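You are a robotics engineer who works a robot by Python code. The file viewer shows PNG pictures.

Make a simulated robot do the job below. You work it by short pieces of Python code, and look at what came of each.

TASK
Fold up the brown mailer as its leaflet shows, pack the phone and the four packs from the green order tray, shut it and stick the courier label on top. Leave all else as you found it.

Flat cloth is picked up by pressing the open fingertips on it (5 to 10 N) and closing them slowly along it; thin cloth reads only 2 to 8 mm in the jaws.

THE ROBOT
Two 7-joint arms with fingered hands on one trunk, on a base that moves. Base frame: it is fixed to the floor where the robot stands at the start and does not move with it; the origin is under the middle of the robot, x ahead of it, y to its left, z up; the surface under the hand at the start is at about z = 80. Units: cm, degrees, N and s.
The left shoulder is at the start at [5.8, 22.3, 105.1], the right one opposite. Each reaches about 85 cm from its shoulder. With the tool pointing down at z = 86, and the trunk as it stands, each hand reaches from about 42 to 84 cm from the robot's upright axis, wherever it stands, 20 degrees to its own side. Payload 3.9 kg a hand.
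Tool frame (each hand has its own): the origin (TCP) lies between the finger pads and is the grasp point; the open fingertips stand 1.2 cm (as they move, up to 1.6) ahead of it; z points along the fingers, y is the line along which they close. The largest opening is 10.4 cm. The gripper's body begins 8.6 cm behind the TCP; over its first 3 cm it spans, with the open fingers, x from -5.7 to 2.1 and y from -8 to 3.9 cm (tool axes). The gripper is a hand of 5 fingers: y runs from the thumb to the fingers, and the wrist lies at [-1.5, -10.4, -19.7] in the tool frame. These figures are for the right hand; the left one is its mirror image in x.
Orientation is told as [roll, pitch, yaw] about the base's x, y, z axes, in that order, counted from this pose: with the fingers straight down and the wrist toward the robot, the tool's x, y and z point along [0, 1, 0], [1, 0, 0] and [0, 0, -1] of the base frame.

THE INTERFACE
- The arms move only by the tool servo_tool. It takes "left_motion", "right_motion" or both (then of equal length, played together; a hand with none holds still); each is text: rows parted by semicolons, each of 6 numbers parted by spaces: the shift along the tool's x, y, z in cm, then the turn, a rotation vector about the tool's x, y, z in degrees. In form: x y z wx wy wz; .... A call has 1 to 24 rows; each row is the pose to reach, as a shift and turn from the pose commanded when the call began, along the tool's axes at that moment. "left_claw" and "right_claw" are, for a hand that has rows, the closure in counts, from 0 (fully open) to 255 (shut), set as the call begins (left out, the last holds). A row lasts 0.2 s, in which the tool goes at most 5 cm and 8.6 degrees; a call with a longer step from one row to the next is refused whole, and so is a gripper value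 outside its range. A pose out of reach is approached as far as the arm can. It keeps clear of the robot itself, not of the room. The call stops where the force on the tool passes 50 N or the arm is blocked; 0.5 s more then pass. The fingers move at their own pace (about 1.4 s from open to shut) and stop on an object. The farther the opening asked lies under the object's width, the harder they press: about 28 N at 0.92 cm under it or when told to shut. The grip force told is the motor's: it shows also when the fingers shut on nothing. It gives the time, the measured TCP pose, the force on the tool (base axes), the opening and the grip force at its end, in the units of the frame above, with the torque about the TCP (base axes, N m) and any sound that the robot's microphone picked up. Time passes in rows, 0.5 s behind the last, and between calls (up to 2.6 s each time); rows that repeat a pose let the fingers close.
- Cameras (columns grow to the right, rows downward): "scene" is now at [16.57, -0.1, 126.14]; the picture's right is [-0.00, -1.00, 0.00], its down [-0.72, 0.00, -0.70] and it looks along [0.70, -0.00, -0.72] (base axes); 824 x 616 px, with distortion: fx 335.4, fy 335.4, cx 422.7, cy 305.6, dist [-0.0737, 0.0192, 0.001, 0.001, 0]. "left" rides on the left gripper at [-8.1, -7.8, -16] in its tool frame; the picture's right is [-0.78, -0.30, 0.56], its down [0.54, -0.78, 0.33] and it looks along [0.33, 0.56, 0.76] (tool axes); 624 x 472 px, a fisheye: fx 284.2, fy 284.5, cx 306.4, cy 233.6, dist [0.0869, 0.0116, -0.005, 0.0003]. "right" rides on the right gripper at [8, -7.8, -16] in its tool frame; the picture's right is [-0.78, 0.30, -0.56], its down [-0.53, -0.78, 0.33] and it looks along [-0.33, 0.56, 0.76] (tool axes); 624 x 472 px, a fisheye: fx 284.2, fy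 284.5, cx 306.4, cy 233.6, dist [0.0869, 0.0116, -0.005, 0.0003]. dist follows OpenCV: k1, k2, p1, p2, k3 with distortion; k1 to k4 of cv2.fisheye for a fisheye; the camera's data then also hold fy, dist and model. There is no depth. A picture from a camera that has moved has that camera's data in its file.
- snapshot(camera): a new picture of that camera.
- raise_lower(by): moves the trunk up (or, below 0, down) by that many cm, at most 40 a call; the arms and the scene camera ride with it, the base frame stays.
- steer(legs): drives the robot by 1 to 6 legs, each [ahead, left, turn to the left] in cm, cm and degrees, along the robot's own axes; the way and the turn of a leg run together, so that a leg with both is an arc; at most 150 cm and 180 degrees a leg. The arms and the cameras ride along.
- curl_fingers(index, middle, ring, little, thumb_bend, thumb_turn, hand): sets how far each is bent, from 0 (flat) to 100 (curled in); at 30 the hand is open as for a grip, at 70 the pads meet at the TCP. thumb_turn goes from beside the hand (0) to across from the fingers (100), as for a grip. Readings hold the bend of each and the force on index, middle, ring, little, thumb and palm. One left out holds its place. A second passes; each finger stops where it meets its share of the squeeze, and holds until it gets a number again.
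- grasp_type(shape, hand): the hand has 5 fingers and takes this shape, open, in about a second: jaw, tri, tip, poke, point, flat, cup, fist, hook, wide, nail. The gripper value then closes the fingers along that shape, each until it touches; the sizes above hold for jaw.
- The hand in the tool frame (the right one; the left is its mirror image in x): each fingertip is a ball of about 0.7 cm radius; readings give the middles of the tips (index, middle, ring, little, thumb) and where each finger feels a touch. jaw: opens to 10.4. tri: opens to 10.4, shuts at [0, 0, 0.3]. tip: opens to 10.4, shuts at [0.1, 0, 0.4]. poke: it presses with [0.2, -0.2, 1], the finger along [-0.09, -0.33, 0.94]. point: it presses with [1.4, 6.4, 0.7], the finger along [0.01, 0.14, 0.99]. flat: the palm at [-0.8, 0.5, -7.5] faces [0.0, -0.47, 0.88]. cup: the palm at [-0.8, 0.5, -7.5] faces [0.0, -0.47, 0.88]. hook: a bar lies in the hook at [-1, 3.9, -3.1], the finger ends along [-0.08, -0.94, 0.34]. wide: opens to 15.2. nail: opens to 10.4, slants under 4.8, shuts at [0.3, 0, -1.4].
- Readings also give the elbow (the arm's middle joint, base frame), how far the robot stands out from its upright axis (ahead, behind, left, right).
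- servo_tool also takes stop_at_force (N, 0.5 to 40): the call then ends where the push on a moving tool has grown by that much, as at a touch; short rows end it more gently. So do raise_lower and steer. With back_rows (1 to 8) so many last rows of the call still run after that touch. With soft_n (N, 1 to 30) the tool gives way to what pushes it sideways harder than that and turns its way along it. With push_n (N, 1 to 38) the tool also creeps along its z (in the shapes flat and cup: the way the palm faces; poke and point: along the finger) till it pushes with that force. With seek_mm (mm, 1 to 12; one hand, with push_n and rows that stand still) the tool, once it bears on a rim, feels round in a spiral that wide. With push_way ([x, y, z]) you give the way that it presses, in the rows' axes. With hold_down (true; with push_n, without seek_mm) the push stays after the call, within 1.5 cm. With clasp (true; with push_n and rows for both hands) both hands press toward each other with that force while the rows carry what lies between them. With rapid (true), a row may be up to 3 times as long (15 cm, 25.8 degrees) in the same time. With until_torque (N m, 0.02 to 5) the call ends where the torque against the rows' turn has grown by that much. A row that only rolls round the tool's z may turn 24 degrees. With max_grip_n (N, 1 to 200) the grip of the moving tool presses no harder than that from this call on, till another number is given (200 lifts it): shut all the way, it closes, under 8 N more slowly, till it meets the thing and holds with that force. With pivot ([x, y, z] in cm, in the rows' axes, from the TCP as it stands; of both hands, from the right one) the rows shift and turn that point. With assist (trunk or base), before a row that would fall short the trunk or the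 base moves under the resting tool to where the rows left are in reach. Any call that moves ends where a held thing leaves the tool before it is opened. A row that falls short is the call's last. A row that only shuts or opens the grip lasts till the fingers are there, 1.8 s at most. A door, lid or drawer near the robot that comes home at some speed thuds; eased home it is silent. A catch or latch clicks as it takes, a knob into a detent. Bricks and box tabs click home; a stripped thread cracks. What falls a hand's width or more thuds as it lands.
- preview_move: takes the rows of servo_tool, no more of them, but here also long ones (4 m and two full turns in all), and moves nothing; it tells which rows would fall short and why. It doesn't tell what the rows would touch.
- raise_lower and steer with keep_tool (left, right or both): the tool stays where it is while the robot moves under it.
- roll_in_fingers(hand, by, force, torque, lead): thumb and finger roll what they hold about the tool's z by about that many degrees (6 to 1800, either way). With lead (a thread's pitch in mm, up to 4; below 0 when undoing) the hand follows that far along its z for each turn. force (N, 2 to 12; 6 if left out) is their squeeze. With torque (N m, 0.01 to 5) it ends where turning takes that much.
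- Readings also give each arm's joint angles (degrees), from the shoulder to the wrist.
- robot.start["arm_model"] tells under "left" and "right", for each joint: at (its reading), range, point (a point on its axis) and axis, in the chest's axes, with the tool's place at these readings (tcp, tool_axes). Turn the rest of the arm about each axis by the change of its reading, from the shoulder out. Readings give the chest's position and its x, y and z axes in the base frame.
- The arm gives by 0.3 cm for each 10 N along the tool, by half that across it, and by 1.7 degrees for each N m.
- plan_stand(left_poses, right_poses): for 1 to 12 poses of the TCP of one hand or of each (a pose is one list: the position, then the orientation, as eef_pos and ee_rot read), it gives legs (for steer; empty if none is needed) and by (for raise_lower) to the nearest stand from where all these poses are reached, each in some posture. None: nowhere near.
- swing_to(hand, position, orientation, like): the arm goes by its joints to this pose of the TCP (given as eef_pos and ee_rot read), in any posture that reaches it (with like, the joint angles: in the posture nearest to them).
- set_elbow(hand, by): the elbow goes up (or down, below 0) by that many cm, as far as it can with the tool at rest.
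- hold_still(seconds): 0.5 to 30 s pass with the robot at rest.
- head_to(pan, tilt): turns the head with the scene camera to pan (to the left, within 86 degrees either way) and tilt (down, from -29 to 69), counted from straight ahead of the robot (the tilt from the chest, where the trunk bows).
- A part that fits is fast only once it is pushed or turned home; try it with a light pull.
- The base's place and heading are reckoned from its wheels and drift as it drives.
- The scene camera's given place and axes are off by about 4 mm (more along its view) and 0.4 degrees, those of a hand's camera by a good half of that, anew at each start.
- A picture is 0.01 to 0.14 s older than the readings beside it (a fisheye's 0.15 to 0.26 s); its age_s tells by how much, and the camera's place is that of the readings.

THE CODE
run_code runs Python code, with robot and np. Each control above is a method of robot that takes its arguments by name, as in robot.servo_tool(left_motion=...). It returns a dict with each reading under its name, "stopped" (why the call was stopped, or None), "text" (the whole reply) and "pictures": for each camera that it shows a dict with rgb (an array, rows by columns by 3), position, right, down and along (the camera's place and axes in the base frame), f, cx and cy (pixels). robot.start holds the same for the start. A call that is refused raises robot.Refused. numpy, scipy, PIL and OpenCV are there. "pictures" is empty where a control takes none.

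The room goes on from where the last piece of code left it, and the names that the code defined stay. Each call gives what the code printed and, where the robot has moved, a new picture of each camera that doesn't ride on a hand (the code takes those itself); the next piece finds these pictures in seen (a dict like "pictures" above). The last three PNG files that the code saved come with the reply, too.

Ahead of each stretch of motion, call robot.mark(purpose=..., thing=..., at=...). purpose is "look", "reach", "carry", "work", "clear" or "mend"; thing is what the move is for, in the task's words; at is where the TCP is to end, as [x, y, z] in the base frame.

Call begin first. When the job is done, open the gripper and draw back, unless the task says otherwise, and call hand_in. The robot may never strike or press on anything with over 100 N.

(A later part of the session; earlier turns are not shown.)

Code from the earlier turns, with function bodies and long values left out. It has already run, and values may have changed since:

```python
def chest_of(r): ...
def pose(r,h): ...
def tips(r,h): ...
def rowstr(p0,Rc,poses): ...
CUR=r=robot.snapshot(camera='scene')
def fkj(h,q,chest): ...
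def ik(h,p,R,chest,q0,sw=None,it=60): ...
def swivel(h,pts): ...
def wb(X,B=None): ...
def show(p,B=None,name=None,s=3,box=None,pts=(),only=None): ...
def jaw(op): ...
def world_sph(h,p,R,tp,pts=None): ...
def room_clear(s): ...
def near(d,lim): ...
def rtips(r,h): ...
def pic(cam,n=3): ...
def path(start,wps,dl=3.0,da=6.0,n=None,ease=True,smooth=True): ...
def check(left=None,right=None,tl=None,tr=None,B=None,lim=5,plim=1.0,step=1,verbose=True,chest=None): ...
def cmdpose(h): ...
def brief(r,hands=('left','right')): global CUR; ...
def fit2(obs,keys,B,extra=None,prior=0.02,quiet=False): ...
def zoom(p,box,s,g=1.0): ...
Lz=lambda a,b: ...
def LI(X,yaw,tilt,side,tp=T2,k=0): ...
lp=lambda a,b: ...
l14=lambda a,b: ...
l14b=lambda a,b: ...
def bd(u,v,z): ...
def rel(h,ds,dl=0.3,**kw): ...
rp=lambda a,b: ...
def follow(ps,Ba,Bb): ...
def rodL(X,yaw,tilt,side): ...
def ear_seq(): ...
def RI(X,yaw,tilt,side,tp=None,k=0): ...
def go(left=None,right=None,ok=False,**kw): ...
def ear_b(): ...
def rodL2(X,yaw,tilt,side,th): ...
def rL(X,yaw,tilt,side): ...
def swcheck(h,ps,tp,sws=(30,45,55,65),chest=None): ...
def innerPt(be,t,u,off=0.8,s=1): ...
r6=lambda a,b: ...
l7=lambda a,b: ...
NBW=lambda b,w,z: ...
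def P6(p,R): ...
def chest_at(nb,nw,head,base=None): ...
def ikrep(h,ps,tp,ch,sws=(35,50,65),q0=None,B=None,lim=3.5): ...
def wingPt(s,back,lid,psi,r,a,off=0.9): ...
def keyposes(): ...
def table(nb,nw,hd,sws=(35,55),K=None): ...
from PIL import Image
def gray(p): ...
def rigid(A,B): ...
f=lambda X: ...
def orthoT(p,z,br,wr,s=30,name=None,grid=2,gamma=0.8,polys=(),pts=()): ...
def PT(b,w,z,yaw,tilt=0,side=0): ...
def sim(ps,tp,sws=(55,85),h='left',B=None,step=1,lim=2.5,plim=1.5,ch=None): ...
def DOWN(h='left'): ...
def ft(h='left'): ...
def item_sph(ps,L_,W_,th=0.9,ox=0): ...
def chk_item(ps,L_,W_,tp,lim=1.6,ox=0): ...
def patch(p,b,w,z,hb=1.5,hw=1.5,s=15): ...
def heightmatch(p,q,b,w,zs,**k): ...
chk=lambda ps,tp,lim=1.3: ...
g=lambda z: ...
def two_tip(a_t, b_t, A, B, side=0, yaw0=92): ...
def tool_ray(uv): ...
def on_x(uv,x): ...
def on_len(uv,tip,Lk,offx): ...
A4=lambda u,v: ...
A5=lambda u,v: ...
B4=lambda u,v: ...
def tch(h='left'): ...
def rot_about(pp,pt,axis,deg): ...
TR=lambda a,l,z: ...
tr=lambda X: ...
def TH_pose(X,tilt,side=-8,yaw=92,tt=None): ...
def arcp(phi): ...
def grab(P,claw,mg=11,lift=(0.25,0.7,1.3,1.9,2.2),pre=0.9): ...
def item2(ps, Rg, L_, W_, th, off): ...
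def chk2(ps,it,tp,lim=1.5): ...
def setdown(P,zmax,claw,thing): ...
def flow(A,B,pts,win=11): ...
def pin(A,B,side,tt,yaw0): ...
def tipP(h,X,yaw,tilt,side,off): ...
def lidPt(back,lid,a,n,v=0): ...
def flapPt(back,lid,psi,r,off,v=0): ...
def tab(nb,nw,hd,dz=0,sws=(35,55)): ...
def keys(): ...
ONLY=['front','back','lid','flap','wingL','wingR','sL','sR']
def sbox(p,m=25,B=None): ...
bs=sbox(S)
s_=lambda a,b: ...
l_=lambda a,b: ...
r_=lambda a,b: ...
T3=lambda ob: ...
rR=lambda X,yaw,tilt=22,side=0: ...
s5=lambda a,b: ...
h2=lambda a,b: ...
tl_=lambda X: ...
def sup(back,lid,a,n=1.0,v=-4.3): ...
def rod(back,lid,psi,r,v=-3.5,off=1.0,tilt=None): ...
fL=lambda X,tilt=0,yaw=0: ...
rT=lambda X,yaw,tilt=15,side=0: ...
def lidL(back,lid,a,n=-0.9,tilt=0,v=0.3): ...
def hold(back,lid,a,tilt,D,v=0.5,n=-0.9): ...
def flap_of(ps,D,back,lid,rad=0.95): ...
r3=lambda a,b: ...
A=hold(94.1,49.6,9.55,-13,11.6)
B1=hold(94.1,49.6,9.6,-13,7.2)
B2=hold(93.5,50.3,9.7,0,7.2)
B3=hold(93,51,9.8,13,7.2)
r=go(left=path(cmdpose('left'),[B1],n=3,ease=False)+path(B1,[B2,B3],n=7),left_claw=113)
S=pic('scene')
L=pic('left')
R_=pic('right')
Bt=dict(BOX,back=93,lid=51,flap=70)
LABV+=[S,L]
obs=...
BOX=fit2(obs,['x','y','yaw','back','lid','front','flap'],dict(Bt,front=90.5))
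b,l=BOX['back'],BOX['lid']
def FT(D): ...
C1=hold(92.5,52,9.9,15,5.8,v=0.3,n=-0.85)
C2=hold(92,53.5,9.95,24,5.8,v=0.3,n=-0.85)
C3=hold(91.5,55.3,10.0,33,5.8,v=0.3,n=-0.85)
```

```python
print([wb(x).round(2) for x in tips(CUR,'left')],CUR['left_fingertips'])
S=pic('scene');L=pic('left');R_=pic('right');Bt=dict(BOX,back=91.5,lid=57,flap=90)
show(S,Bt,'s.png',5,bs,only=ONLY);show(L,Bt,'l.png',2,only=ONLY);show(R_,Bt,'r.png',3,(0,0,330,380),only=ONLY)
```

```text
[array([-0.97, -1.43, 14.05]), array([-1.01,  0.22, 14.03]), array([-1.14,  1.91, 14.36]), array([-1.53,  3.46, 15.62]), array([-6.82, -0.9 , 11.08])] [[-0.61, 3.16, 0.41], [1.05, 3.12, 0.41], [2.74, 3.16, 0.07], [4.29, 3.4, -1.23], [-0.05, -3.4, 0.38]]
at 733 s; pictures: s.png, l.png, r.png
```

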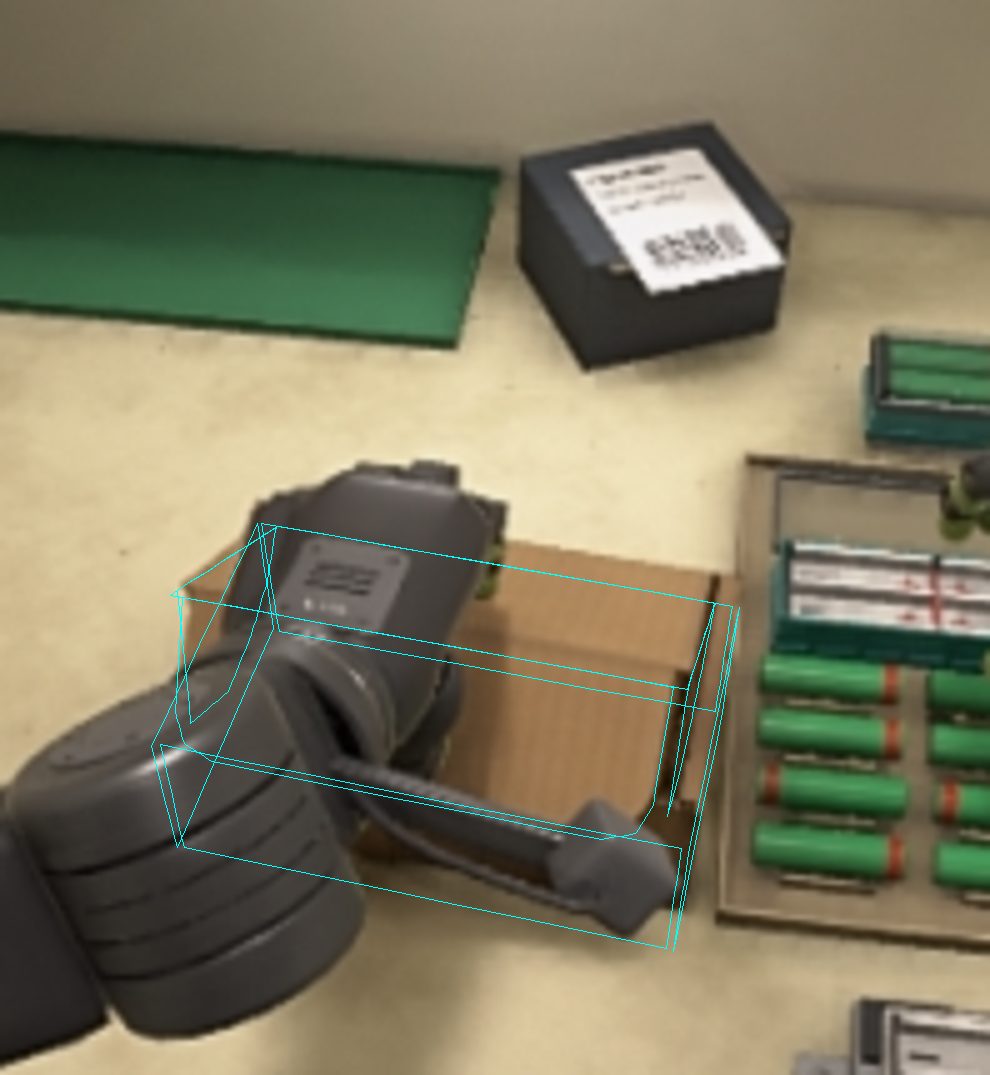

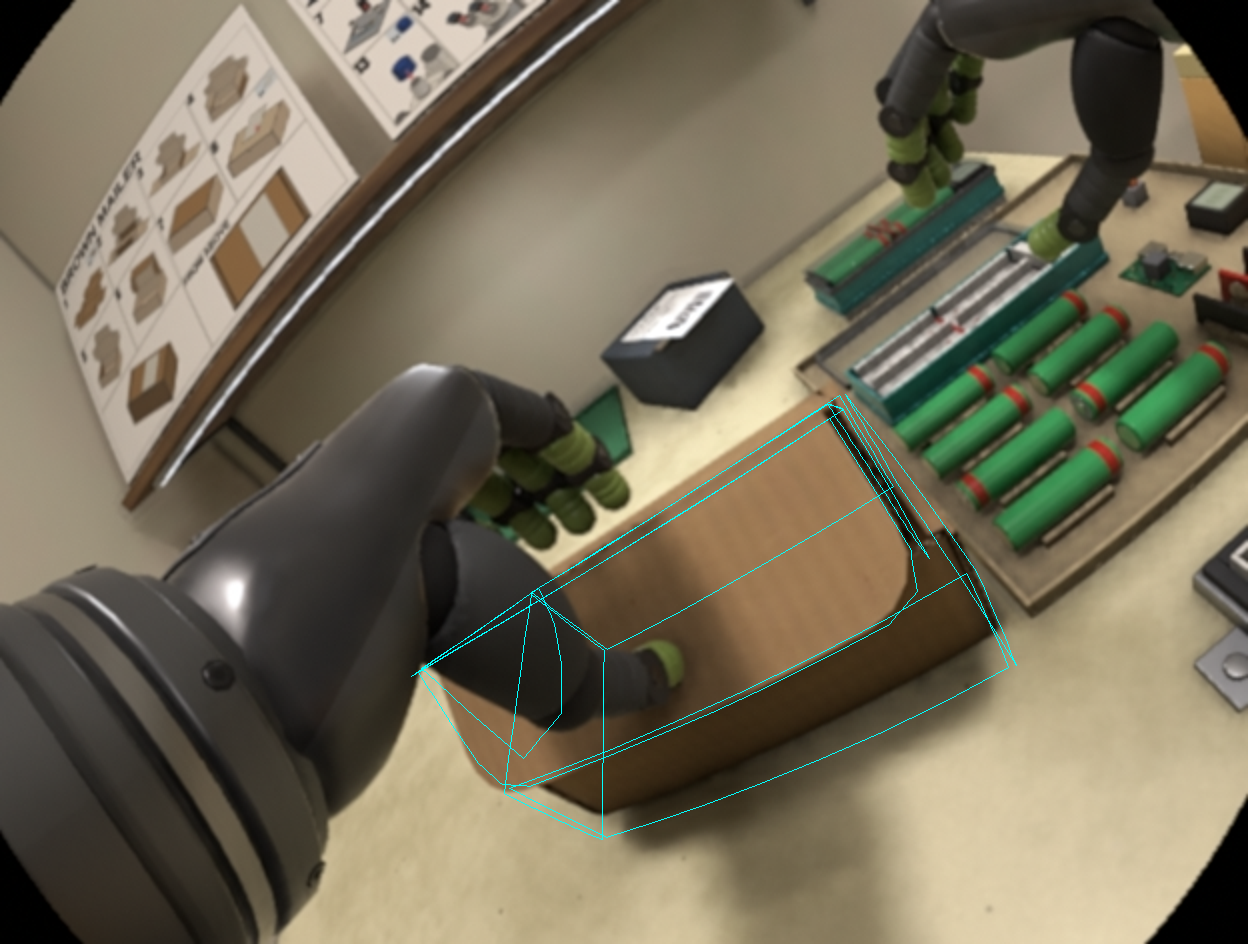

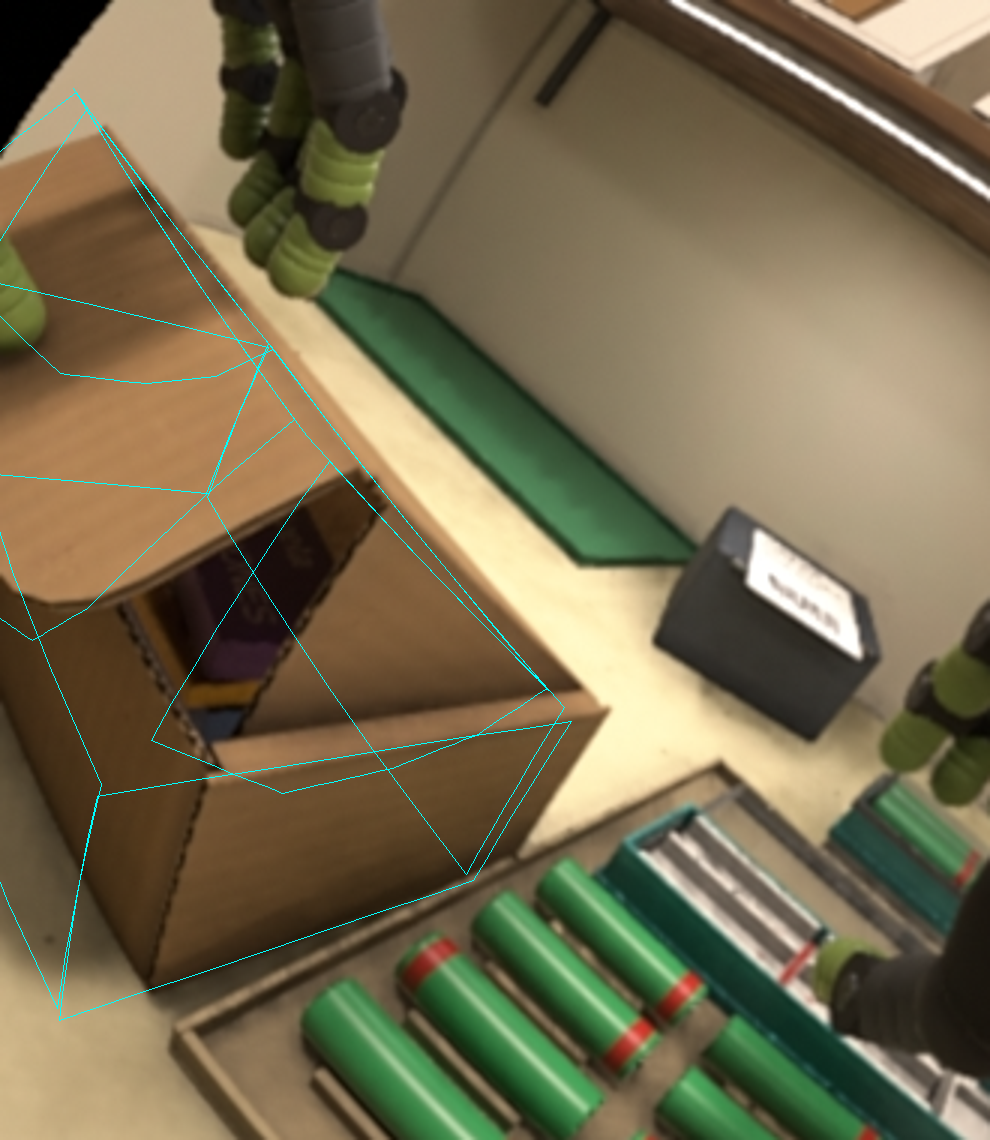

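```python
obs=[(S,s5(690,672),'lid',3),(S,s5(183,588),'lid',2),(S,s5(686,803),'front',3),(S,s5(730,580),'back',3),
(L,h2(834,404),'lid',3),(L,h2(942,533),'front',3),(L,h2(993,632),'base',0),(L,h2(603,812),'base',3),(L,h2(523,793),'flap',4),(L,h2(878,629),'flap',5),
(R_,r3(376,482),'lid',3),(R_,r3(104,128),'lid',2),(R_,r3(152,990),'base',0),(R_,r3(213,768),'front',3),(R_,r3(594,700),'back',3),(R_,r3(520,855),'base',1),(R_,r3(2,572),'flap',5)]
Bp=dict(BOX);BOX=fit2(obs,['x','y','yaw','back','lid','front','flap'],dict(Bt,flap=68,lid=62,x=BOX['x']+2,y=BOX['y']-0.7))
b,l=BOX['back'],BOX['lid'];print(wb(np.array([Bp['x'],Bp['y'],80])))
print(lidPt(b,l,12.35,0),flapPt(b,l,BOX['flap'],6.3,0),[wb(x).round(2) for x in tips(CUR,'left')],flap_of(pose(CUR,'left'),6.5,b,l,0.95))
show(S,BOX,'s.png',5,bs,only=ONLY);show(L,BOX,'l.png',2,only=ONLY);show(R_,BOX,'r.png',3,(0,0,330,380),only=ONLY)
IX=np.array([0.56,5.73,0.36]);iR=lambda X,yaw,tilt=0,side=0:tipP('right',X,yaw,tilt,side,IX)
print(wb(pose(CUR,'right')[0]))
Rs=[iR((9.5,-12,12),45,18),iR((9.6,-5,10),59,3),iR((8.8,-3.3,6.3),62,-2),iR((7.5,-3.2,5.3),62,-3)]
pr=path(cmdpose('right'),Rs,dl=2.0,da=6);print(len(pr))
check(right=pr,tr=jaw(10),B=BOX,lim=4,plim=2.0)
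```

```text
{'x': 68.69, 'y': -8.14, 'yaw': -18.02, 'back': 91.44, 'lid': 60.95, 'front': 91.5, 'flap': 64.04} res [[0.3, -0.9], [0.0, -0.6], [0.9, 0.1], [0.4, -2.1], [-0.1, -1.0], [-2.2, -0.5], [-0.9, -3.2], [-0.3, -0.7], [-5.0, -2.0], [2.5, -8.9], [-1.9, 0.4], [-1.2, -1.1], [-1.0, -0.1], [-1.0, -0.5], [3.3, -2.0], [-2.6, 1.0], [-1.0, 1.2]]
[-1.87302696 -0.12557875  0.        ]
[-4.69706511  0.         13.17131072] [-9.76593784  0.          9.43011717] [array([-2.87, -1.54, 14.05]), array([-2.88,  0.12, 14.03]), array([-2.96,  1.82, 14.36]), array([-3.31,  3.37, 15.62]), array([-8.71, -0.86, 11.08])] (np.float64(66.1), np.float64(4.51), array([-8.82, -0.8 , 11.11]), array([-9.63,  0.  ,  9.25]))
[  2.73114246 -20.67948164  12.08      ]
13
0  r:[ 65.5 -28.5  91.8] {}{} pair 9.5
1  r:[ 66.1 -28.2  91.6] {}{} pair 9.8
2  r:[ 66.9 -27.7  91.3] {}{} pair 10.1
3  r:[ 67.7 -27.   91. ] {}{} pair 10.4
4  r:[ 68.7 -26.2  90.7] {}{} pair 10.8
5  r:[ 69.7 -25.1  90.5] {}{} pair 11.3
6  r:[ 70.9 -23.3  90.4] {}{} pair 11.6
7  r:[ 71.9 -21.5  90.3] {}{} pair 10.9
8  r:[ 72.3 -20.1  90.1] {}{} pair 9.9
9  r:[ 72.3 -19.2  88.9] {}{} pair 8.7
10  r:[ 72.3 -18.6  87.4] {'batt': 3.0}{'back': (1.7, 1), 'lid': (1.7, 1)} pair 7.6
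11  r:[ 72.1 -18.2  86.5] {'batt': 2.3}{'back': (1.2, 2), 'lid': (1.2, 2), 'sR': (1.7, 29), 'pR': (1.7, 29)} pair 6.8
12  r:[ 71.1 -17.9  86. ] {'batt': 1.8}{'back': (0.0, 2), 'lid': (0.0, 2), 'wingR': (1.6, 32), 'ebR': (1.9, 30), 'sR': (1.4, 30), 'pR': (1.4, 30)} pair 6.2
at 733 s; pictures: s.png, l.png, r.png
```

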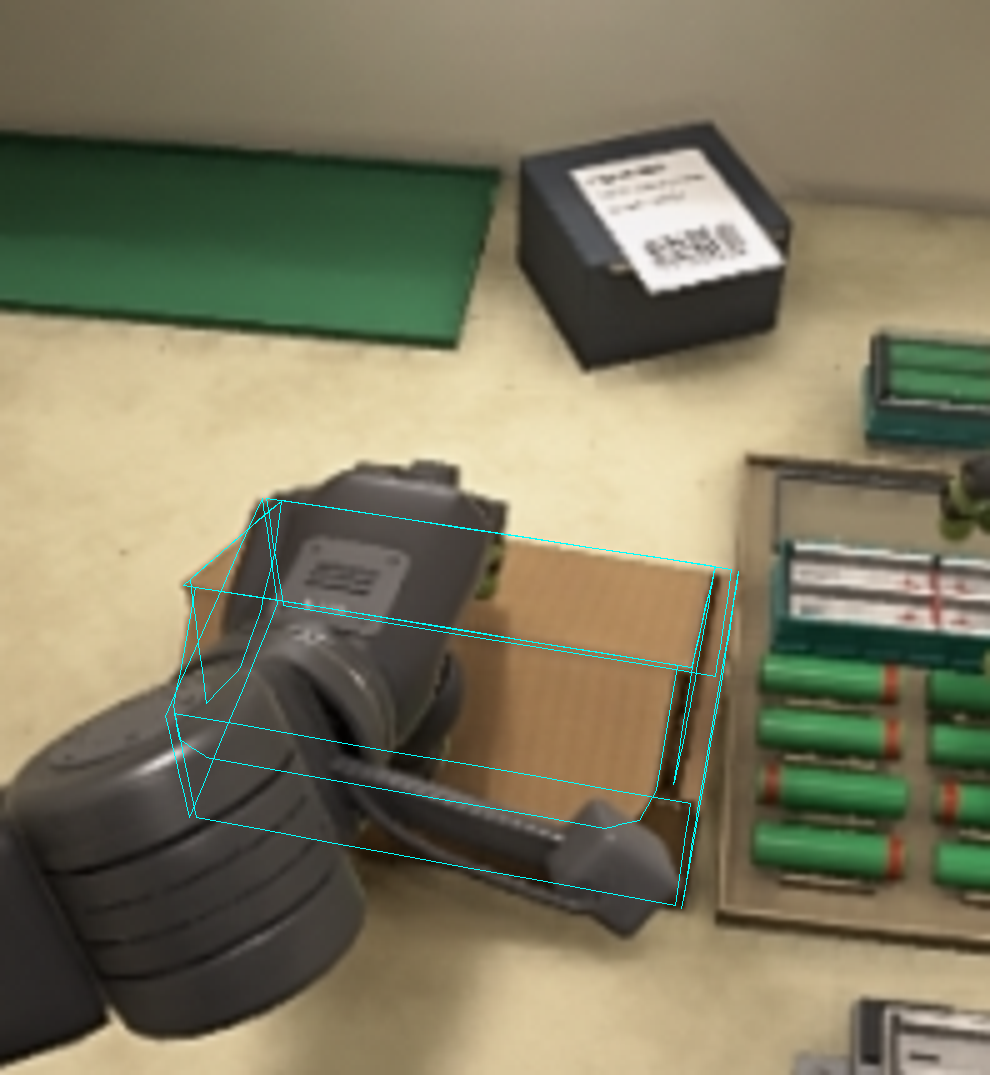

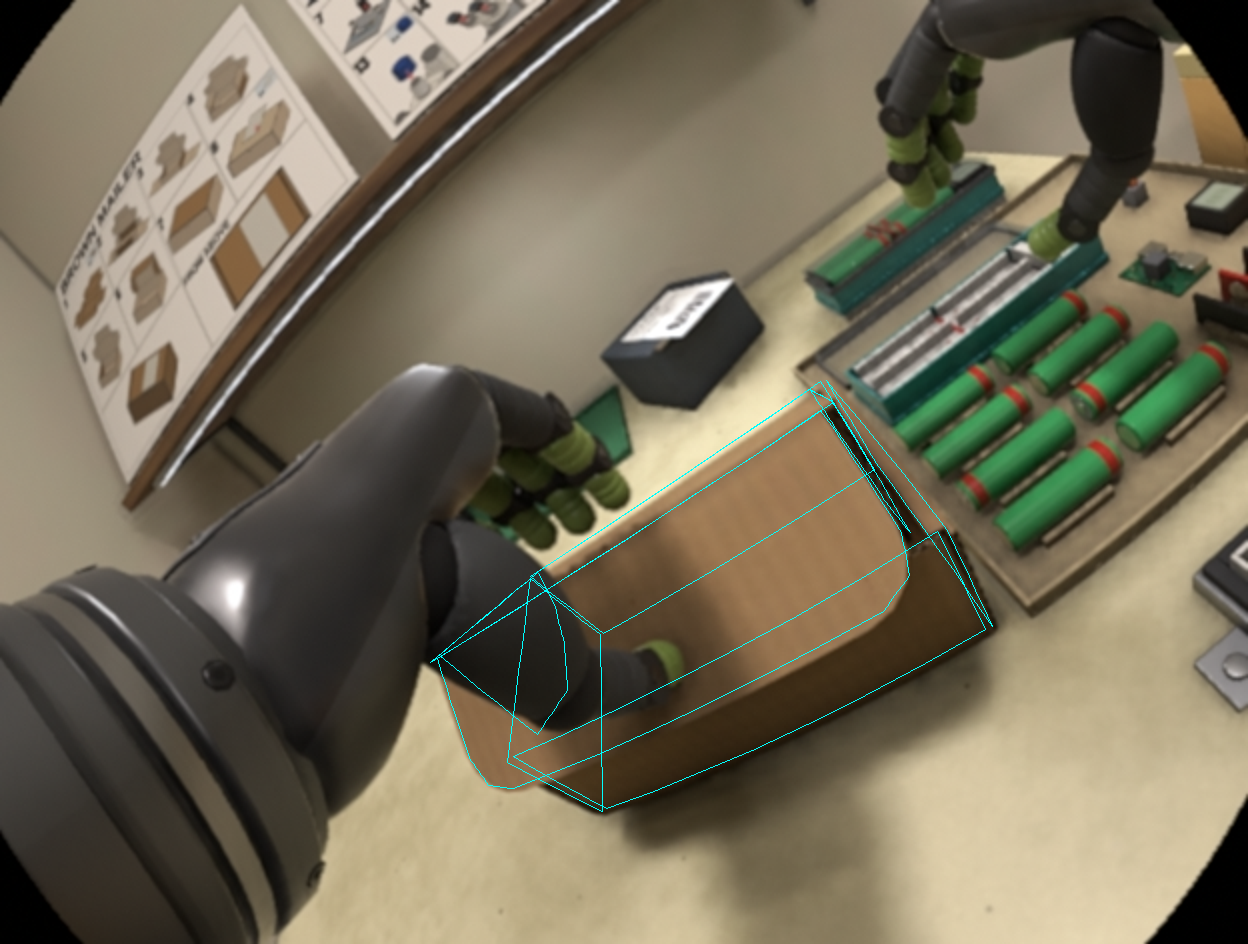

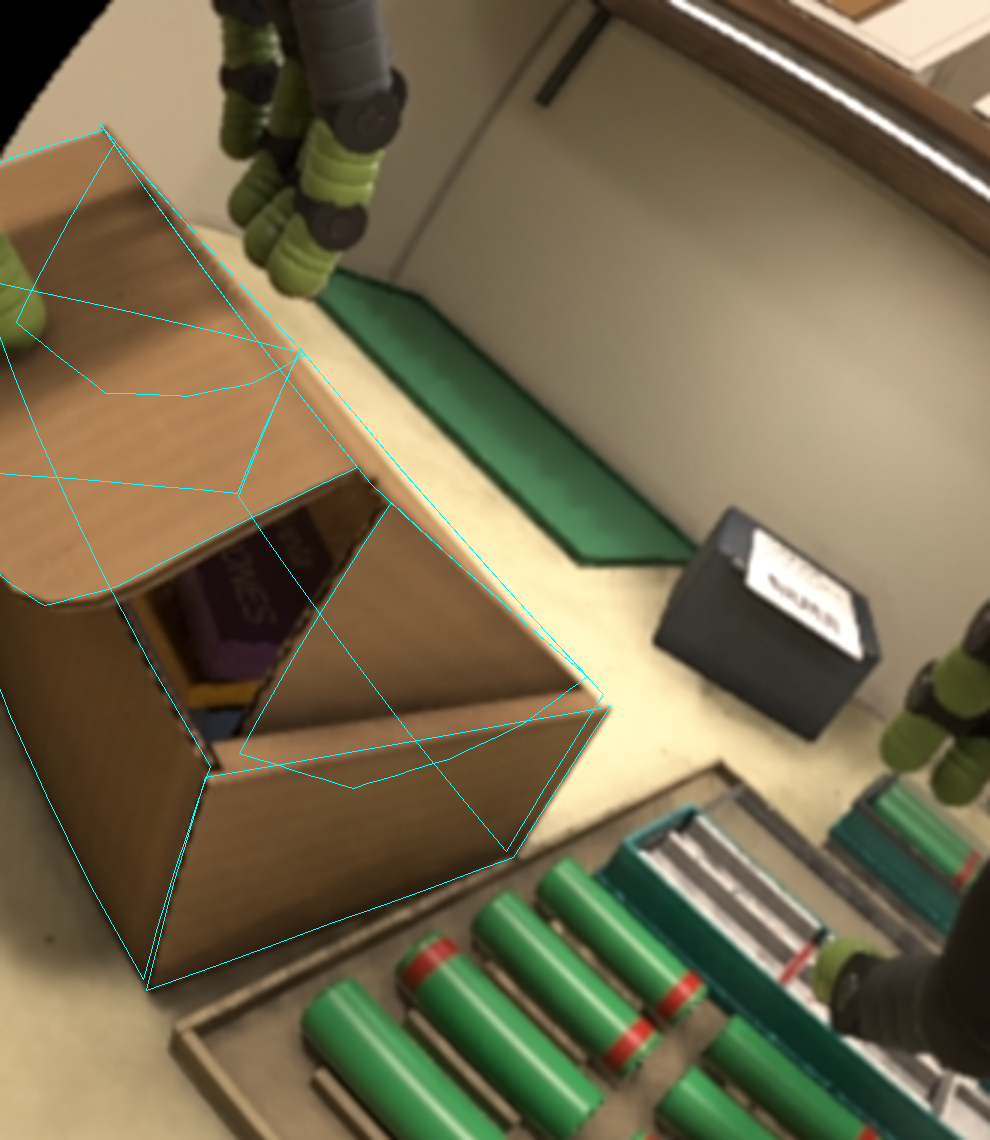

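```python
robot.mark(purpose='reach',thing='brown mailer (back wall, to steady it)',at=Rs[-1][0].round(1).tolist())
r=go(right=pr,right_claw=8);brief(r,['left'])
print([wb(x).round(2) for x in tips(CUR,'right')])
S=pic('scene');L=pic('left');R_=pic('right')
show(S,BOX,'s.png',5,bs,only=ONLY);show(L,BOX,'l.png',2,only=ONLY);show(R_,BOX,'r.png',2,only=ONLY)
```

```text
t 735.2 stopped: stopped in row 1 (right hand): the arm was blocked (forearm on something outside); the commanded pose is now the measured one
right [64.89, -28.79, 92.36] [0.0, -37.6, 11.2] F [-0.1, 0.7, -0.8] op 4.36 g 0.0 ff [0.0, 0.1, 0.1, 0.1, 0.0, 0.1] q [37, 48, -52, 110, 3, -32, 56] sw 67 {'tub': -3.1}
  > left_touch: [-, -, -, -, [-0.36, -3.58, 1.25]]
  > the right forearm leant on something, up to 28 N
Traceback (most recent call last):
  File "code353", line 2, in <module>
    r=go(right=pr,right_claw=8);brief(r,['left'])
  File "code140", line 4, in go
    if r['stopped'] and not ok and 'stop_at_force' not in kw: raise RuntimeError('STOPPED '+r['stopped'])
                                                              ^^^^^^^^^^^^^^^^^^^^^^^^^^^^^^^^^^^^^^^^^^^
RuntimeError: STOPPED stopped in row 1 (right hand): the arm was blocked (forearm on something outside); the commanded pose is now the measured one
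at 735 s; pictures: scene
```

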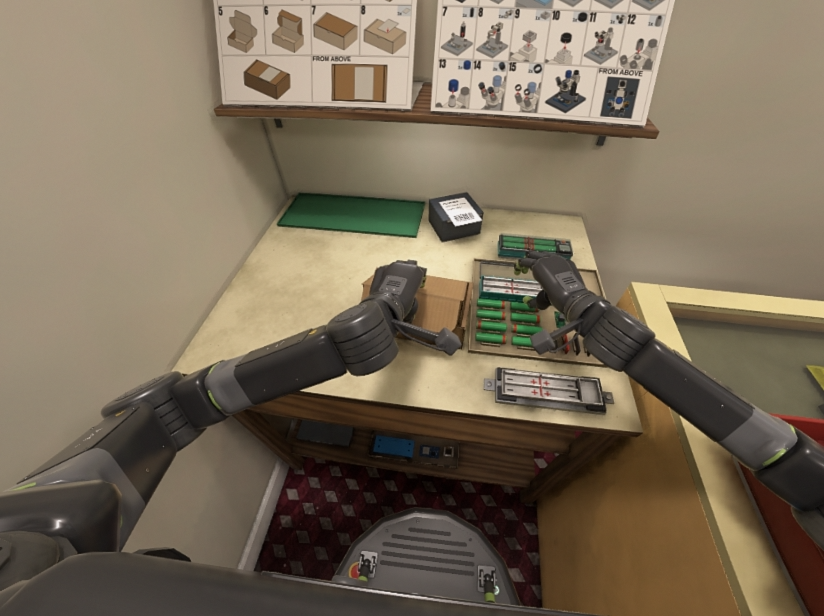

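```python
print(CUR['text'])
S2=pic('scene');bt=(680,360,824,616)
a=zoom(S,bt,4,0.8);b_=zoom(S2,bt,4,0.8);im=Image.new('RGB',(a.width*2,a.height));im.paste(a,(0,0));im.paste(b_,(a.width,0));im.save('t.png')
q=np.array([65,54,-90,110,-16,-35,93.])
for p_ in pr:
    q,e,pts=ik('right',p_[0],p_[1],chest_of(CUR),q,91);print(q.round().astype(int).tolist(),round(np.linalg.norm(pts[5]-pts[1])),f(pts[3]))
print(robot.preview_move(right_motion=rowstr(*cmdpose('right'),pr))['text'])
```

```text
t: 735.2
left_eef_pos: [62.64, -7.17, 93.07]
left_ee_rot: [0.1, -27.2, -19.2]
left_contact_force: [-1.5, 0.9, 0.8]
left_wrist_torque: [0.06, 0.08, -0.01]
left_opening: 4.83
left_grip_force: 0.0
left_shape: jaw
left_bend: [51.0, 51.0, 51.0, 51.0, 52.0, 100.0]
left_finger forces: [0.0, 0.0, 0.0, 0.0, 2.7, 0.0]
left_fingertips: [[-0.61, 3.16, 0.41], [1.05, 3.12, 0.41], [2.74, 3.16, 0.07], [4.29, 3.4, -1.23], [0.03, -3.19, 0.32]]
left_touch: [-, -, -, -, [-0.36, -3.58, 1.25]]
left_joint angles: [41.7, 31.1, -60.7, 122.2, -4.4, -78.1, 61.9]
left_elbow: [42.07, 29.04, 97.21]
right_eef_pos: [64.89, -28.79, 92.36]
right_ee_rot: [0.0, -37.6, 11.2]
right_contact_force: [-0.1, 0.7, -0.8]
right_wrist_torque: [-0.02, 0.02, 0.0]
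right_opening: 4.36
right_grip_force: 0.0
right_shape: jaw
right_bend: [54.0, 54.0, 53.0, 53.0, 53.0, 100.0]
right_finger forces: [0.0, 0.1, 0.1, 0.1, 0.0, 0.1]
right_fingertips: [[0.53, 2.81, 0.34], [-1.09, 2.83, 0.43], [-2.7, 2.93, 0.04], [-4.29, 3.12, -1.25], [0.01, -2.86, 0.32]]
right_joint angles: [37.1, 47.6, -52.4, 110.0, 3.0, -32.5, 55.5]
right_elbow: [20.29, -51.33, 100.51]
right joints allow a turn about the tool's z of: [140.0, -300.0]
the right forearm leant on something, up to 28 N
trunk travel left (down, up): [-30.4, 8.8]
robot x, y, heading: [13.2, -3.1, -11.8]
stands out: [60.1, 36.6, 45.1, 53.3]
chest position: [11.28, -3.24, 118.83]
chest axes: [[0.9789, -0.2019, -0.0298], [0.202, 0.9794, 0.0005], [0.0291, -0.0065, 0.9996]]
head pan, tilt: [6.1, 48.0]
stops so far: 2
stopped in row 1 (right hand): the arm was blocked (forearm on something outside); the commanded pose is now the measured one
[67, 52, -90, 107, -9, -32, 88] 41 (36.09, -47.19, 109.93)
[69, 51, -91, 105, 0, -29, 80] 42 (36.8, -46.73, 110.34)
[71, 50, -91, 102, 11, -26, 69] 43 (37.74, -46.04, 110.82)
[74, 47, -91, 98, 27, -24, 55] 44 (38.95, -45.03, 111.36)
[76, 44, -92, 93, 47, -24, 36] 46 (40.42, -43.59, 111.95)
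[78, 40, -92, 87, 65, -27, 18] 49 (42.09, -41.66, 112.56)
[80, 34, -92, 80, 78, -31, 4] 51 (43.98, -38.91, 113.15)
[82, 28, -93, 72, 88, -37, -6] 53 (45.62, -35.83, 113.66)
[83, 23, -93, 66, 94, -42, -14] 55 (46.69, -33.21, 114.0)
[82, 20, -93, 63, 95, -44, -16] 56 (47.1, -31.68, 113.61)
[81, 18, -93, 59, 95, -45, -18] 57 (47.36, -30.28, 112.99)
[81, 16, -94, 58, 95, -46, -18] 57 (47.45, -29.6, 112.64)
[80, 17, -94, 61, 93, -45, -15] 56 (47.29, -30.11, 112.41)
every row is in reach
right fingertips at the last pose, as now bent (base frame): [[72.8, -15.6, 85.4], [74.0, -16.8, 85.4], [75.2, -17.9, 85.8], [76.5, -18.8, 87.0], [69.1, -20.0, 85.8]]
at 735 s; pictures: scene, t.png
```

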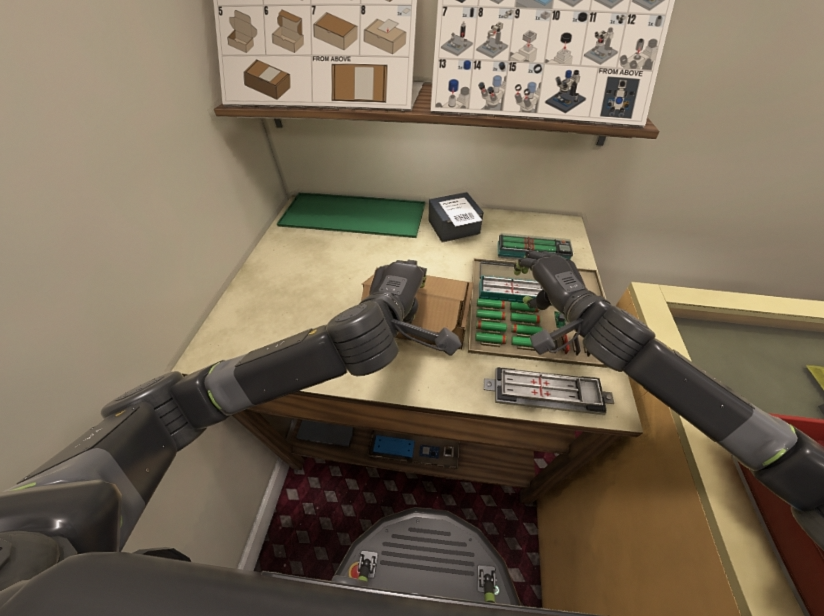

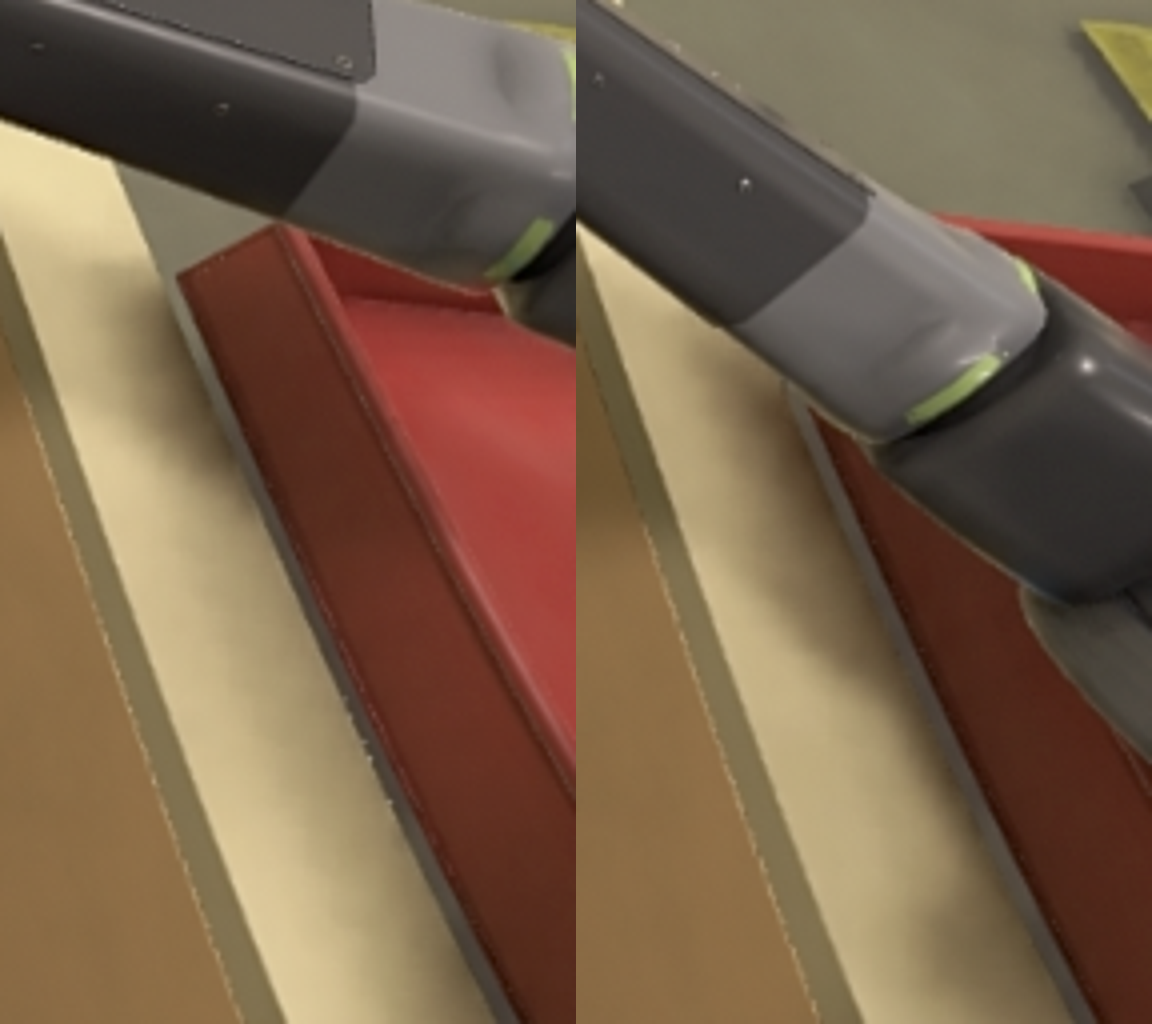

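```python
def trace(h,ps,sw,tp,q0=None,sws=(30,45,60,75)):
    q=np.array(CUR[h+'_joint angles'] if q0 is None else q0,float);q,_,_=ik(h,*pose(CUR,h),chest_of(CUR),q,sw,it=100)
    for p_ in ps:
        q1,e,pts=ik(h,p_[0],p_[1],chest_of(CUR),q,sw,it=100);o=[]
        for s in sws:
            _,_,pt2=ik(h,p_[0],p_[1],chest_of(CUR),q1,s,it=100);d=room_clear(world_sph(h,*p_,tp,pt2));o.append(round(min(d['tub'],d['cab']),1))
        print(np.round(f(p_[0]),1),q1.round().astype(int).tolist(),'step',round(np.abs(q1-q).max()),'d',round(np.linalg.norm(pts[5]-pts[1])),o,'FAIL' if e>.3 else '');q=q1
Rs1=[iR((10.5,-16,14),24,20),iR((11,-10,12.5),26,4)]
Rs2=[iR((10.2,-6,11),45,-1),iR((9.3,-3.6,8),60,-3),iR((8.7,-3.3,6.2),62,-3),iR((7.5,-3.2,5.3),62,-3)]
p1=path(cmdpose('right'),Rs1,dl=1.6,da=4);p2=path(Rs1[-1],Rs2,dl=1.4,da=4)
trace('right',p1+p2,95,jaw(10))
check(right=p1+p2,tr=jaw(10),B=BOX,lim=0,plim=2.0,step=2)
```

```text
[ 70.1 -13.6  92.4] [73, 52, -97, 109, -12, -36, 95] step 6 d 40 [-5.5, -4.6, -5.0, 0.4] 
[ 70.6 -13.4  92.4] [75, 51, -98, 108, -6, -36, 91] step 6 d 40 [-5.1, -4.3, -4.6, 0.8] 
[ 71.1 -13.2  92.4] [77, 50, -98, 107, 2, -37, 86] step 7 d 41 [-4.6, -3.8, -4.1, 1.3] 
[ 71.7 -12.8  92.4] [79, 48, -98, 105, 10, -39, 81] step 8 d 42 [-3.8, -3.2, -3.4, 2.0] 
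[ 72.3 -12.4  92.4] [81, 45, -98, 103, 19, -41, 76] step 9 d 43 [-2.7, -2.3, -2.5, 2.7] 
[ 72.9 -11.8  92.4] [83, 42, -98, 100, 28, -43, 71] step 9 d 44 [-1.5, -1.3, -1.3, 3.4] 
[ 73.3 -10.8  92.4] [85, 39, -98, 96, 36, -44, 64] step 9 d 45 [-0.1, -0.0, -0.0, 4.3] 
[73.5 -9.6 92.4] [86, 36, -98, 93, 43, -46, 60] step 7 d 46 [1.4, 1.5, 1.4, 5.2] 
[73.6 -8.3 92.4] [87, 33, -98, 90, 49, -47, 56] step 5 d 47 [2.8, 2.9, 2.8, 6.2] 
[73.7 -7.2 92.4] [87, 31, -98, 88, 53, -49, 54] step 4 d 48 [4.0, 4.1, 4.0, 7.0] 
[73.7 -6.3 92.5] [88, 29, -98, 85, 56, -50, 51] step 3 d 49 [5.1, 5.1, 5.1, 7.9] 
[73.8 -6.  92.4] [88, 28, -98, 84, 58, -49, 48] step 4 d 49 [5.4, 5.4, 5.4, 8.1] 
[73.8 -5.6 92.4] [88, 27, -97, 83, 61, -48, 44] step 4 d 50 [5.7, 5.7, 5.7, 8.3] 
[73.9 -5.3 92.3] [88, 27, -97, 81, 64, -48, 39] step 5 d 51 [6.1, 6.1, 6.1, 8.6] 
[74.  -4.9 92.1] [88, 26, -97, 79, 68, -47, 33] step 6 d 51 [6.6, 6.5, 6.6, 9.0] 
[74.2 -4.4 91.9] [88, 25, -97, 76, 73, -46, 26] step 7 d 52 [7.2, 7.1, 7.2, 9.4] 
[74.3 -3.9 91.6] [88, 23, -97, 73, 78, -46, 18] step 8 d 53 [7.9, 7.8, 7.8, 9.9] 
[74.5 -3.4 91.2] [87, 22, -97, 70, 83, -45, 10] step 8 d 54 [8.6, 8.5, 8.6, 10.5] 
[74.7 -3.  90.5] [87, 20, -97, 66, 88, -45, 1] step 9 d 55 [9.3, 9.1, 9.3, 11.0] 
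[74.9 -2.5 89.7] [86, 18, -97, 62, 93, -45, -7] step 8 d 56 [10.0, 9.8, 10.0, 11.5] 
[74.9 -2.2 88.8] [85, 17, -97, 59, 97, -46, -14] step 7 d 57 [10.5, 10.3, 10.7, 11.9] 
[74.8 -2.  87.8] [84, 16, -97, 58, 99, -45, -17] step 3 d 57 [10.5, 10.3, 10.7, 11.9] 
[74.5 -1.9 86.9] [83, 16, -98, 57, 99, -45, -19] step 2 d 57 [10.3, 10.0, 10.6, 11.6] 
[74.  -1.8 86.3] [83, 16, -98, 59, 98, -44, -18] step 1 d 57 [9.9, 9.5, 10.1, 11.2] 
[73.3 -1.7 86. ] [82, 17, -98, 61, 96, -43, -16] step 2 d 56 [9.2, 8.8, 9.5, 10.6] 
0  r:[ 65.3 -28.8  92.4] {'tub': -2.7}{} pair 9.0
2  r:[ 66.4 -28.6  92.4] {'tub': -1.8}{} pair 8.5
4  r:[ 67.8 -28.   92.4] {'tub': -0.4}{} pair 8.4
6  r:[ 69.1 -26.8  92.4] {}{} pair 9.3
8  r:[ 69.9 -24.4  92.4] {}{} pair 8.6
10  r:[ 70.4 -22.4  92.5] {}{} pair 7.4
12  r:[ 70.7 -21.8  92.4] {}{} pair 7.6
14  r:[ 71.1 -21.1  92.1] {}{} pair 7.7
16  r:[ 71.6 -20.3  91.6] {}{} pair 7.9
18  r:[ 72.2 -19.4  90.5] {}{} pair 7.9
20  r:[ 72.6 -18.7  88.8] {}{} pair 7.6
22  r:[ 72.2 -18.3  86.9] {}{'back': (1.4, 1), 'lid': (1.4, 1), 'sR': (1.9, 29), 'pR': (1.9, 29)} pair 6.9
24  r:[ 71.1 -17.9  86. ] {}{'back': (0.0, 2), 'lid': (0.0, 2), 'wingR': (1.6, 32), 'ebR': (1.9, 30), 'sR': (1.4, 30), 'pR': (1.4, 30)} pair 6.2
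at 735 s; pictures: none, as the robot has not moved
```

```python
robot.mark(purpose='mend',thing='right elbow (lift it clear of the red tub)',at=list(pose(CUR,'right')[0].round(1)))
r=robot.set_elbow(hand='right',by=13);brief(r,['right'])
assert swivel('right',fkj('right',np.array(CUR['right_joint angles']),chest_of(CUR))[2])>88
Rs1=[iR((10.3,-15.5,13.8),23,19),iR((11,-9.5,12.5),24,3)]
p1=path(cmdpose('right'),Rs1,n=14)
robot.mark(purpose='reach',thing='brown mailer (back wall, to steady it)',at=Rs[-1][0].round(1).tolist())
r=go(right=p1,right_claw=8)
```

```text
t 737.1 stopped: None
right [64.84, -28.74, 92.36] [0.0, -37.7, 11.2] F [0.2, 0.7, 0.3] op 4.36 g 0.0 ff [0.1, 0.0, 0.0, 0.1, 0.0, 0.0] q [77, 53, -105, 110, -21, -37, 105] sw 100 {}
  > left_touch: [-, -, -, -, [-0.35, -3.75, 1.16]]
t 740.5 stopped: None
right [70.68, -21.78, 92.74] [0.0, -2.9, 6.2] F [-0.1, -0.6, 0.9] op 9.98 g 0.0 ff [0.1, 0.0, 0.0, 0.1, 0.0, 0.0] q [104, 22, -123, 85, 65, -38, 66] sw 120 {}
  > left_touch: [-, -, -, -, [-0.36, -3.61, 1.26]]
at 740 s; pictures: scene
```

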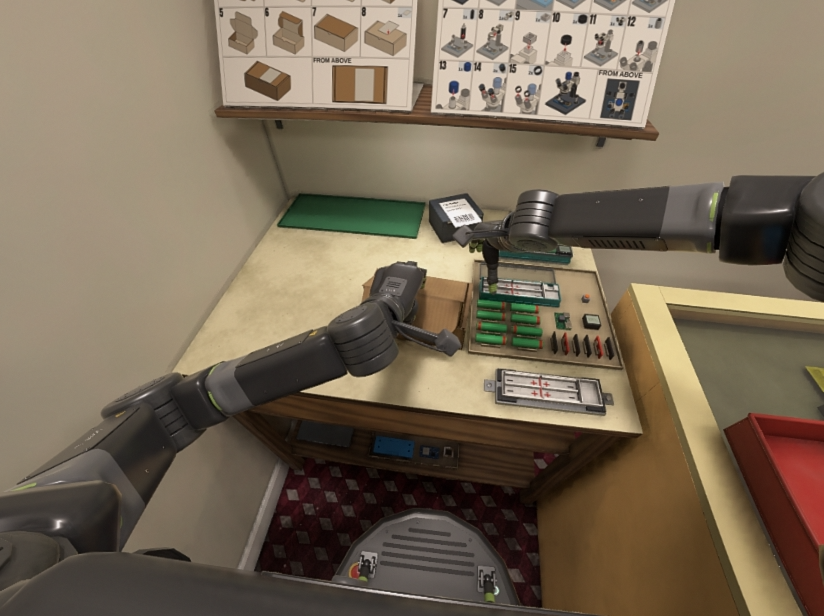

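```python
p2=path(cmdpose('right'),Rs2,dl=1.4,da=4)
trace('right',p2,120,jaw(10))
def minnorm(h,ps):
    q=np.array(CUR[h+'_joint angles'],float)
    for p_ in ps:
        q1,e,pts=ik(h,p_[0],p_[1],chest_of(CUR),q,None);d=room_clear(world_sph(h,*p_,rtips(CUR,h),pts));d.pop('table')
        print(q1.round().astype(int).tolist(),'step',round(np.abs(q1-q).max()),'sw',round(swivel(h,pts)),'d',round(np.linalg.norm(pts[5]-pts[1])),near(d,4));q=q1
minnorm('right',p2)
```

```text
[73.8 -5.4 92.7] [104, 21, -123, 83, 69, -36, 61] step 4 d 50 [6.2, 6.1, 6.2, 8.8] 
[73.9 -5.2 92.7] [104, 21, -123, 82, 72, -35, 56] step 5 d 50 [6.4, 6.3, 6.4, 9.0] 
[74.  -5.  92.5] [104, 21, -123, 81, 76, -33, 50] step 6 d 51 [6.6, 6.6, 6.6, 9.1] 
[74.  -4.7 92.3] [103, 20, -123, 79, 81, -32, 42] step 8 d 51 [6.9, 6.9, 6.9, 9.3] 
[74.2 -4.4 92.1] [103, 20, -123, 77, 87, -31, 33] step 9 d 52 [7.3, 7.3, 7.3, 9.6] 
[74.3 -4.  91.7] [102, 19, -123, 74, 95, -30, 22] step 11 d 53 [7.9, 7.8, 7.9, 10.0] 
[74.4 -3.6 91.3] [101, 18, -123, 71, 103, -30, 10] step 12 d 54 [8.5, 8.4, 8.5, 10.4] 
[74.7 -3.1 90.6] [99, 16, -122, 67, 111, -31, -1] step 11 d 55 [9.2, 9.1, 9.2, 10.9] 
[74.8 -2.6 89.8] [98, 15, -122, 63, 118, -32, -12] step 11 d 56 [9.9, 9.7, 10.0, 11.4] 
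[74.9 -2.2 88.9] [96, 13, -122, 60, 124, -33, -20] step 9 d 57 [10.5, 10.3, 10.6, 11.9] 
[74.8 -2.  87.9] [95, 12, -122, 58, 126, -33, -25] step 4 d 57 [10.6, 10.3, 10.8, 11.9] 
[74.5 -1.9 86.9] [94, 12, -122, 57, 127, -33, -26] step 2 d 57 [10.4, 10.1, 10.6, 11.7] 
[74.1 -1.8 86.4] [94, 12, -123, 59, 126, -32, -25] step 1 d 57 [9.9, 9.6, 10.2, 11.2] 
[73.3 -1.7 86. ] [94, 13, -123, 61, 123, -31, -23] step 2 d 56 [9.3, 8.8, 9.5, 10.6] 
[104, 21, -123, 83, 69, -36, 61] step 5 sw 120 d 50 {}
[104, 21, -123, 82, 72, -35, 56] step 5 sw 120 d 50 {}
[104, 21, -123, 81, 76, -33, 50] step 6 sw 120 d 51 {}
[103, 20, -123, 79, 80, -32, 42] step 8 sw 120 d 51 {}
[102, 20, -122, 77, 86, -32, 33] step 9 sw 119 d 52 {}
[100, 20, -120, 74, 92, -32, 22] step 11 sw 117 d 53 {}
[98, 19, -117, 71, 97, -34, 12] step 11 sw 114 d 54 {}
[95, 18, -114, 67, 102, -36, 2] step 10 sw 111 d 55 {}
[93, 17, -111, 63, 105, -38, -8] step 9 sw 109 d 56 {}
[90, 16, -108, 60, 108, -40, -15] step 8 sw 106 d 57 {}
[89, 15, -108, 58, 108, -40, -19] step 4 sw 105 d 57 {'batt': 3.8}
[87, 15, -107, 57, 109, -40, -21] step 2 sw 105 d 57 {'batt': 2.9}
[87, 15, -108, 59, 108, -39, -20] step 1 sw 105 d 57 {'batt': 2.3}
[87, 16, -109, 61, 107, -37, -17] step 2 sw 106 d 56 {'batt': 1.9}
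at 740 s; pictures: none, as the robot has not moved
```

```python
p2=path(cmdpose('right'),Rs2,n=17)
r=go(right=p2);brief(r,['left'])
print([wb(x).round(2) for x in tips(CUR,'right')],[wb(x).round(2) for x in tips(CUR,'left')])
S=pic('scene');L=pic('left');R_=pic('right')
show(S,BOX,'s.png',5,bs,only=ONLY);show(L,BOX,'l.png',2,only=ONLY);show(R_,BOX,'r.png',2,only=ONLY)
```

```text
t 744.4 stopped: None
right [71.1, -18.01, 85.74] [-0.3, 3.1, 43.8] F [1.4, -0.6, 1.0] op 9.98 g 0.1 ff [1.2, 0.0, 0.0, 0.0, 0.0, 0.1] q [87, 16, -109, 62, 105, -37, -16] sw 106 {'batt': 1.7}
  > left_touch: [-, -, -, -, [-0.41, -3.69, 1.27]]
  > right_touch: [[1.35, 4.86, -1.87], -, -, -, -]
t 744.4 stopped: None
left [62.93, -7.15, 93.12] [0.0, -27.2, -19.2] F [-3.1, 0.3, 1.5] op 4.84 g 0.0 ff [0.1, 0.1, 0.0, 0.0, 2.5, 0.0] q [41, 31, -61, 122, -5, -78, 62] sw 55 {}
  > left_touch: [-, -, -, -, [-0.41, -3.69, 1.27]]
  > right_touch: [[1.35, 4.86, -1.87], -, -, -, -]
[array([ 7.42, -3.39,  5.1 ]), array([ 9.01, -4.13,  5.  ]), array([10.55, -4.86,  5.38]), array([11.79, -5.65,  7.38]), array([  2.65, -13.76,   5.92])] [array([-2.8 , -1.51, 14.2 ]), array([-2.8 ,  0.15, 14.18]), array([-2.89,  1.84, 14.5 ]), array([-3.23,  3.4 , 15.77]), array([-8.57, -0.81, 11.26])]
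at 744 s; pictures: scene, s.png, l.png, r.png
```

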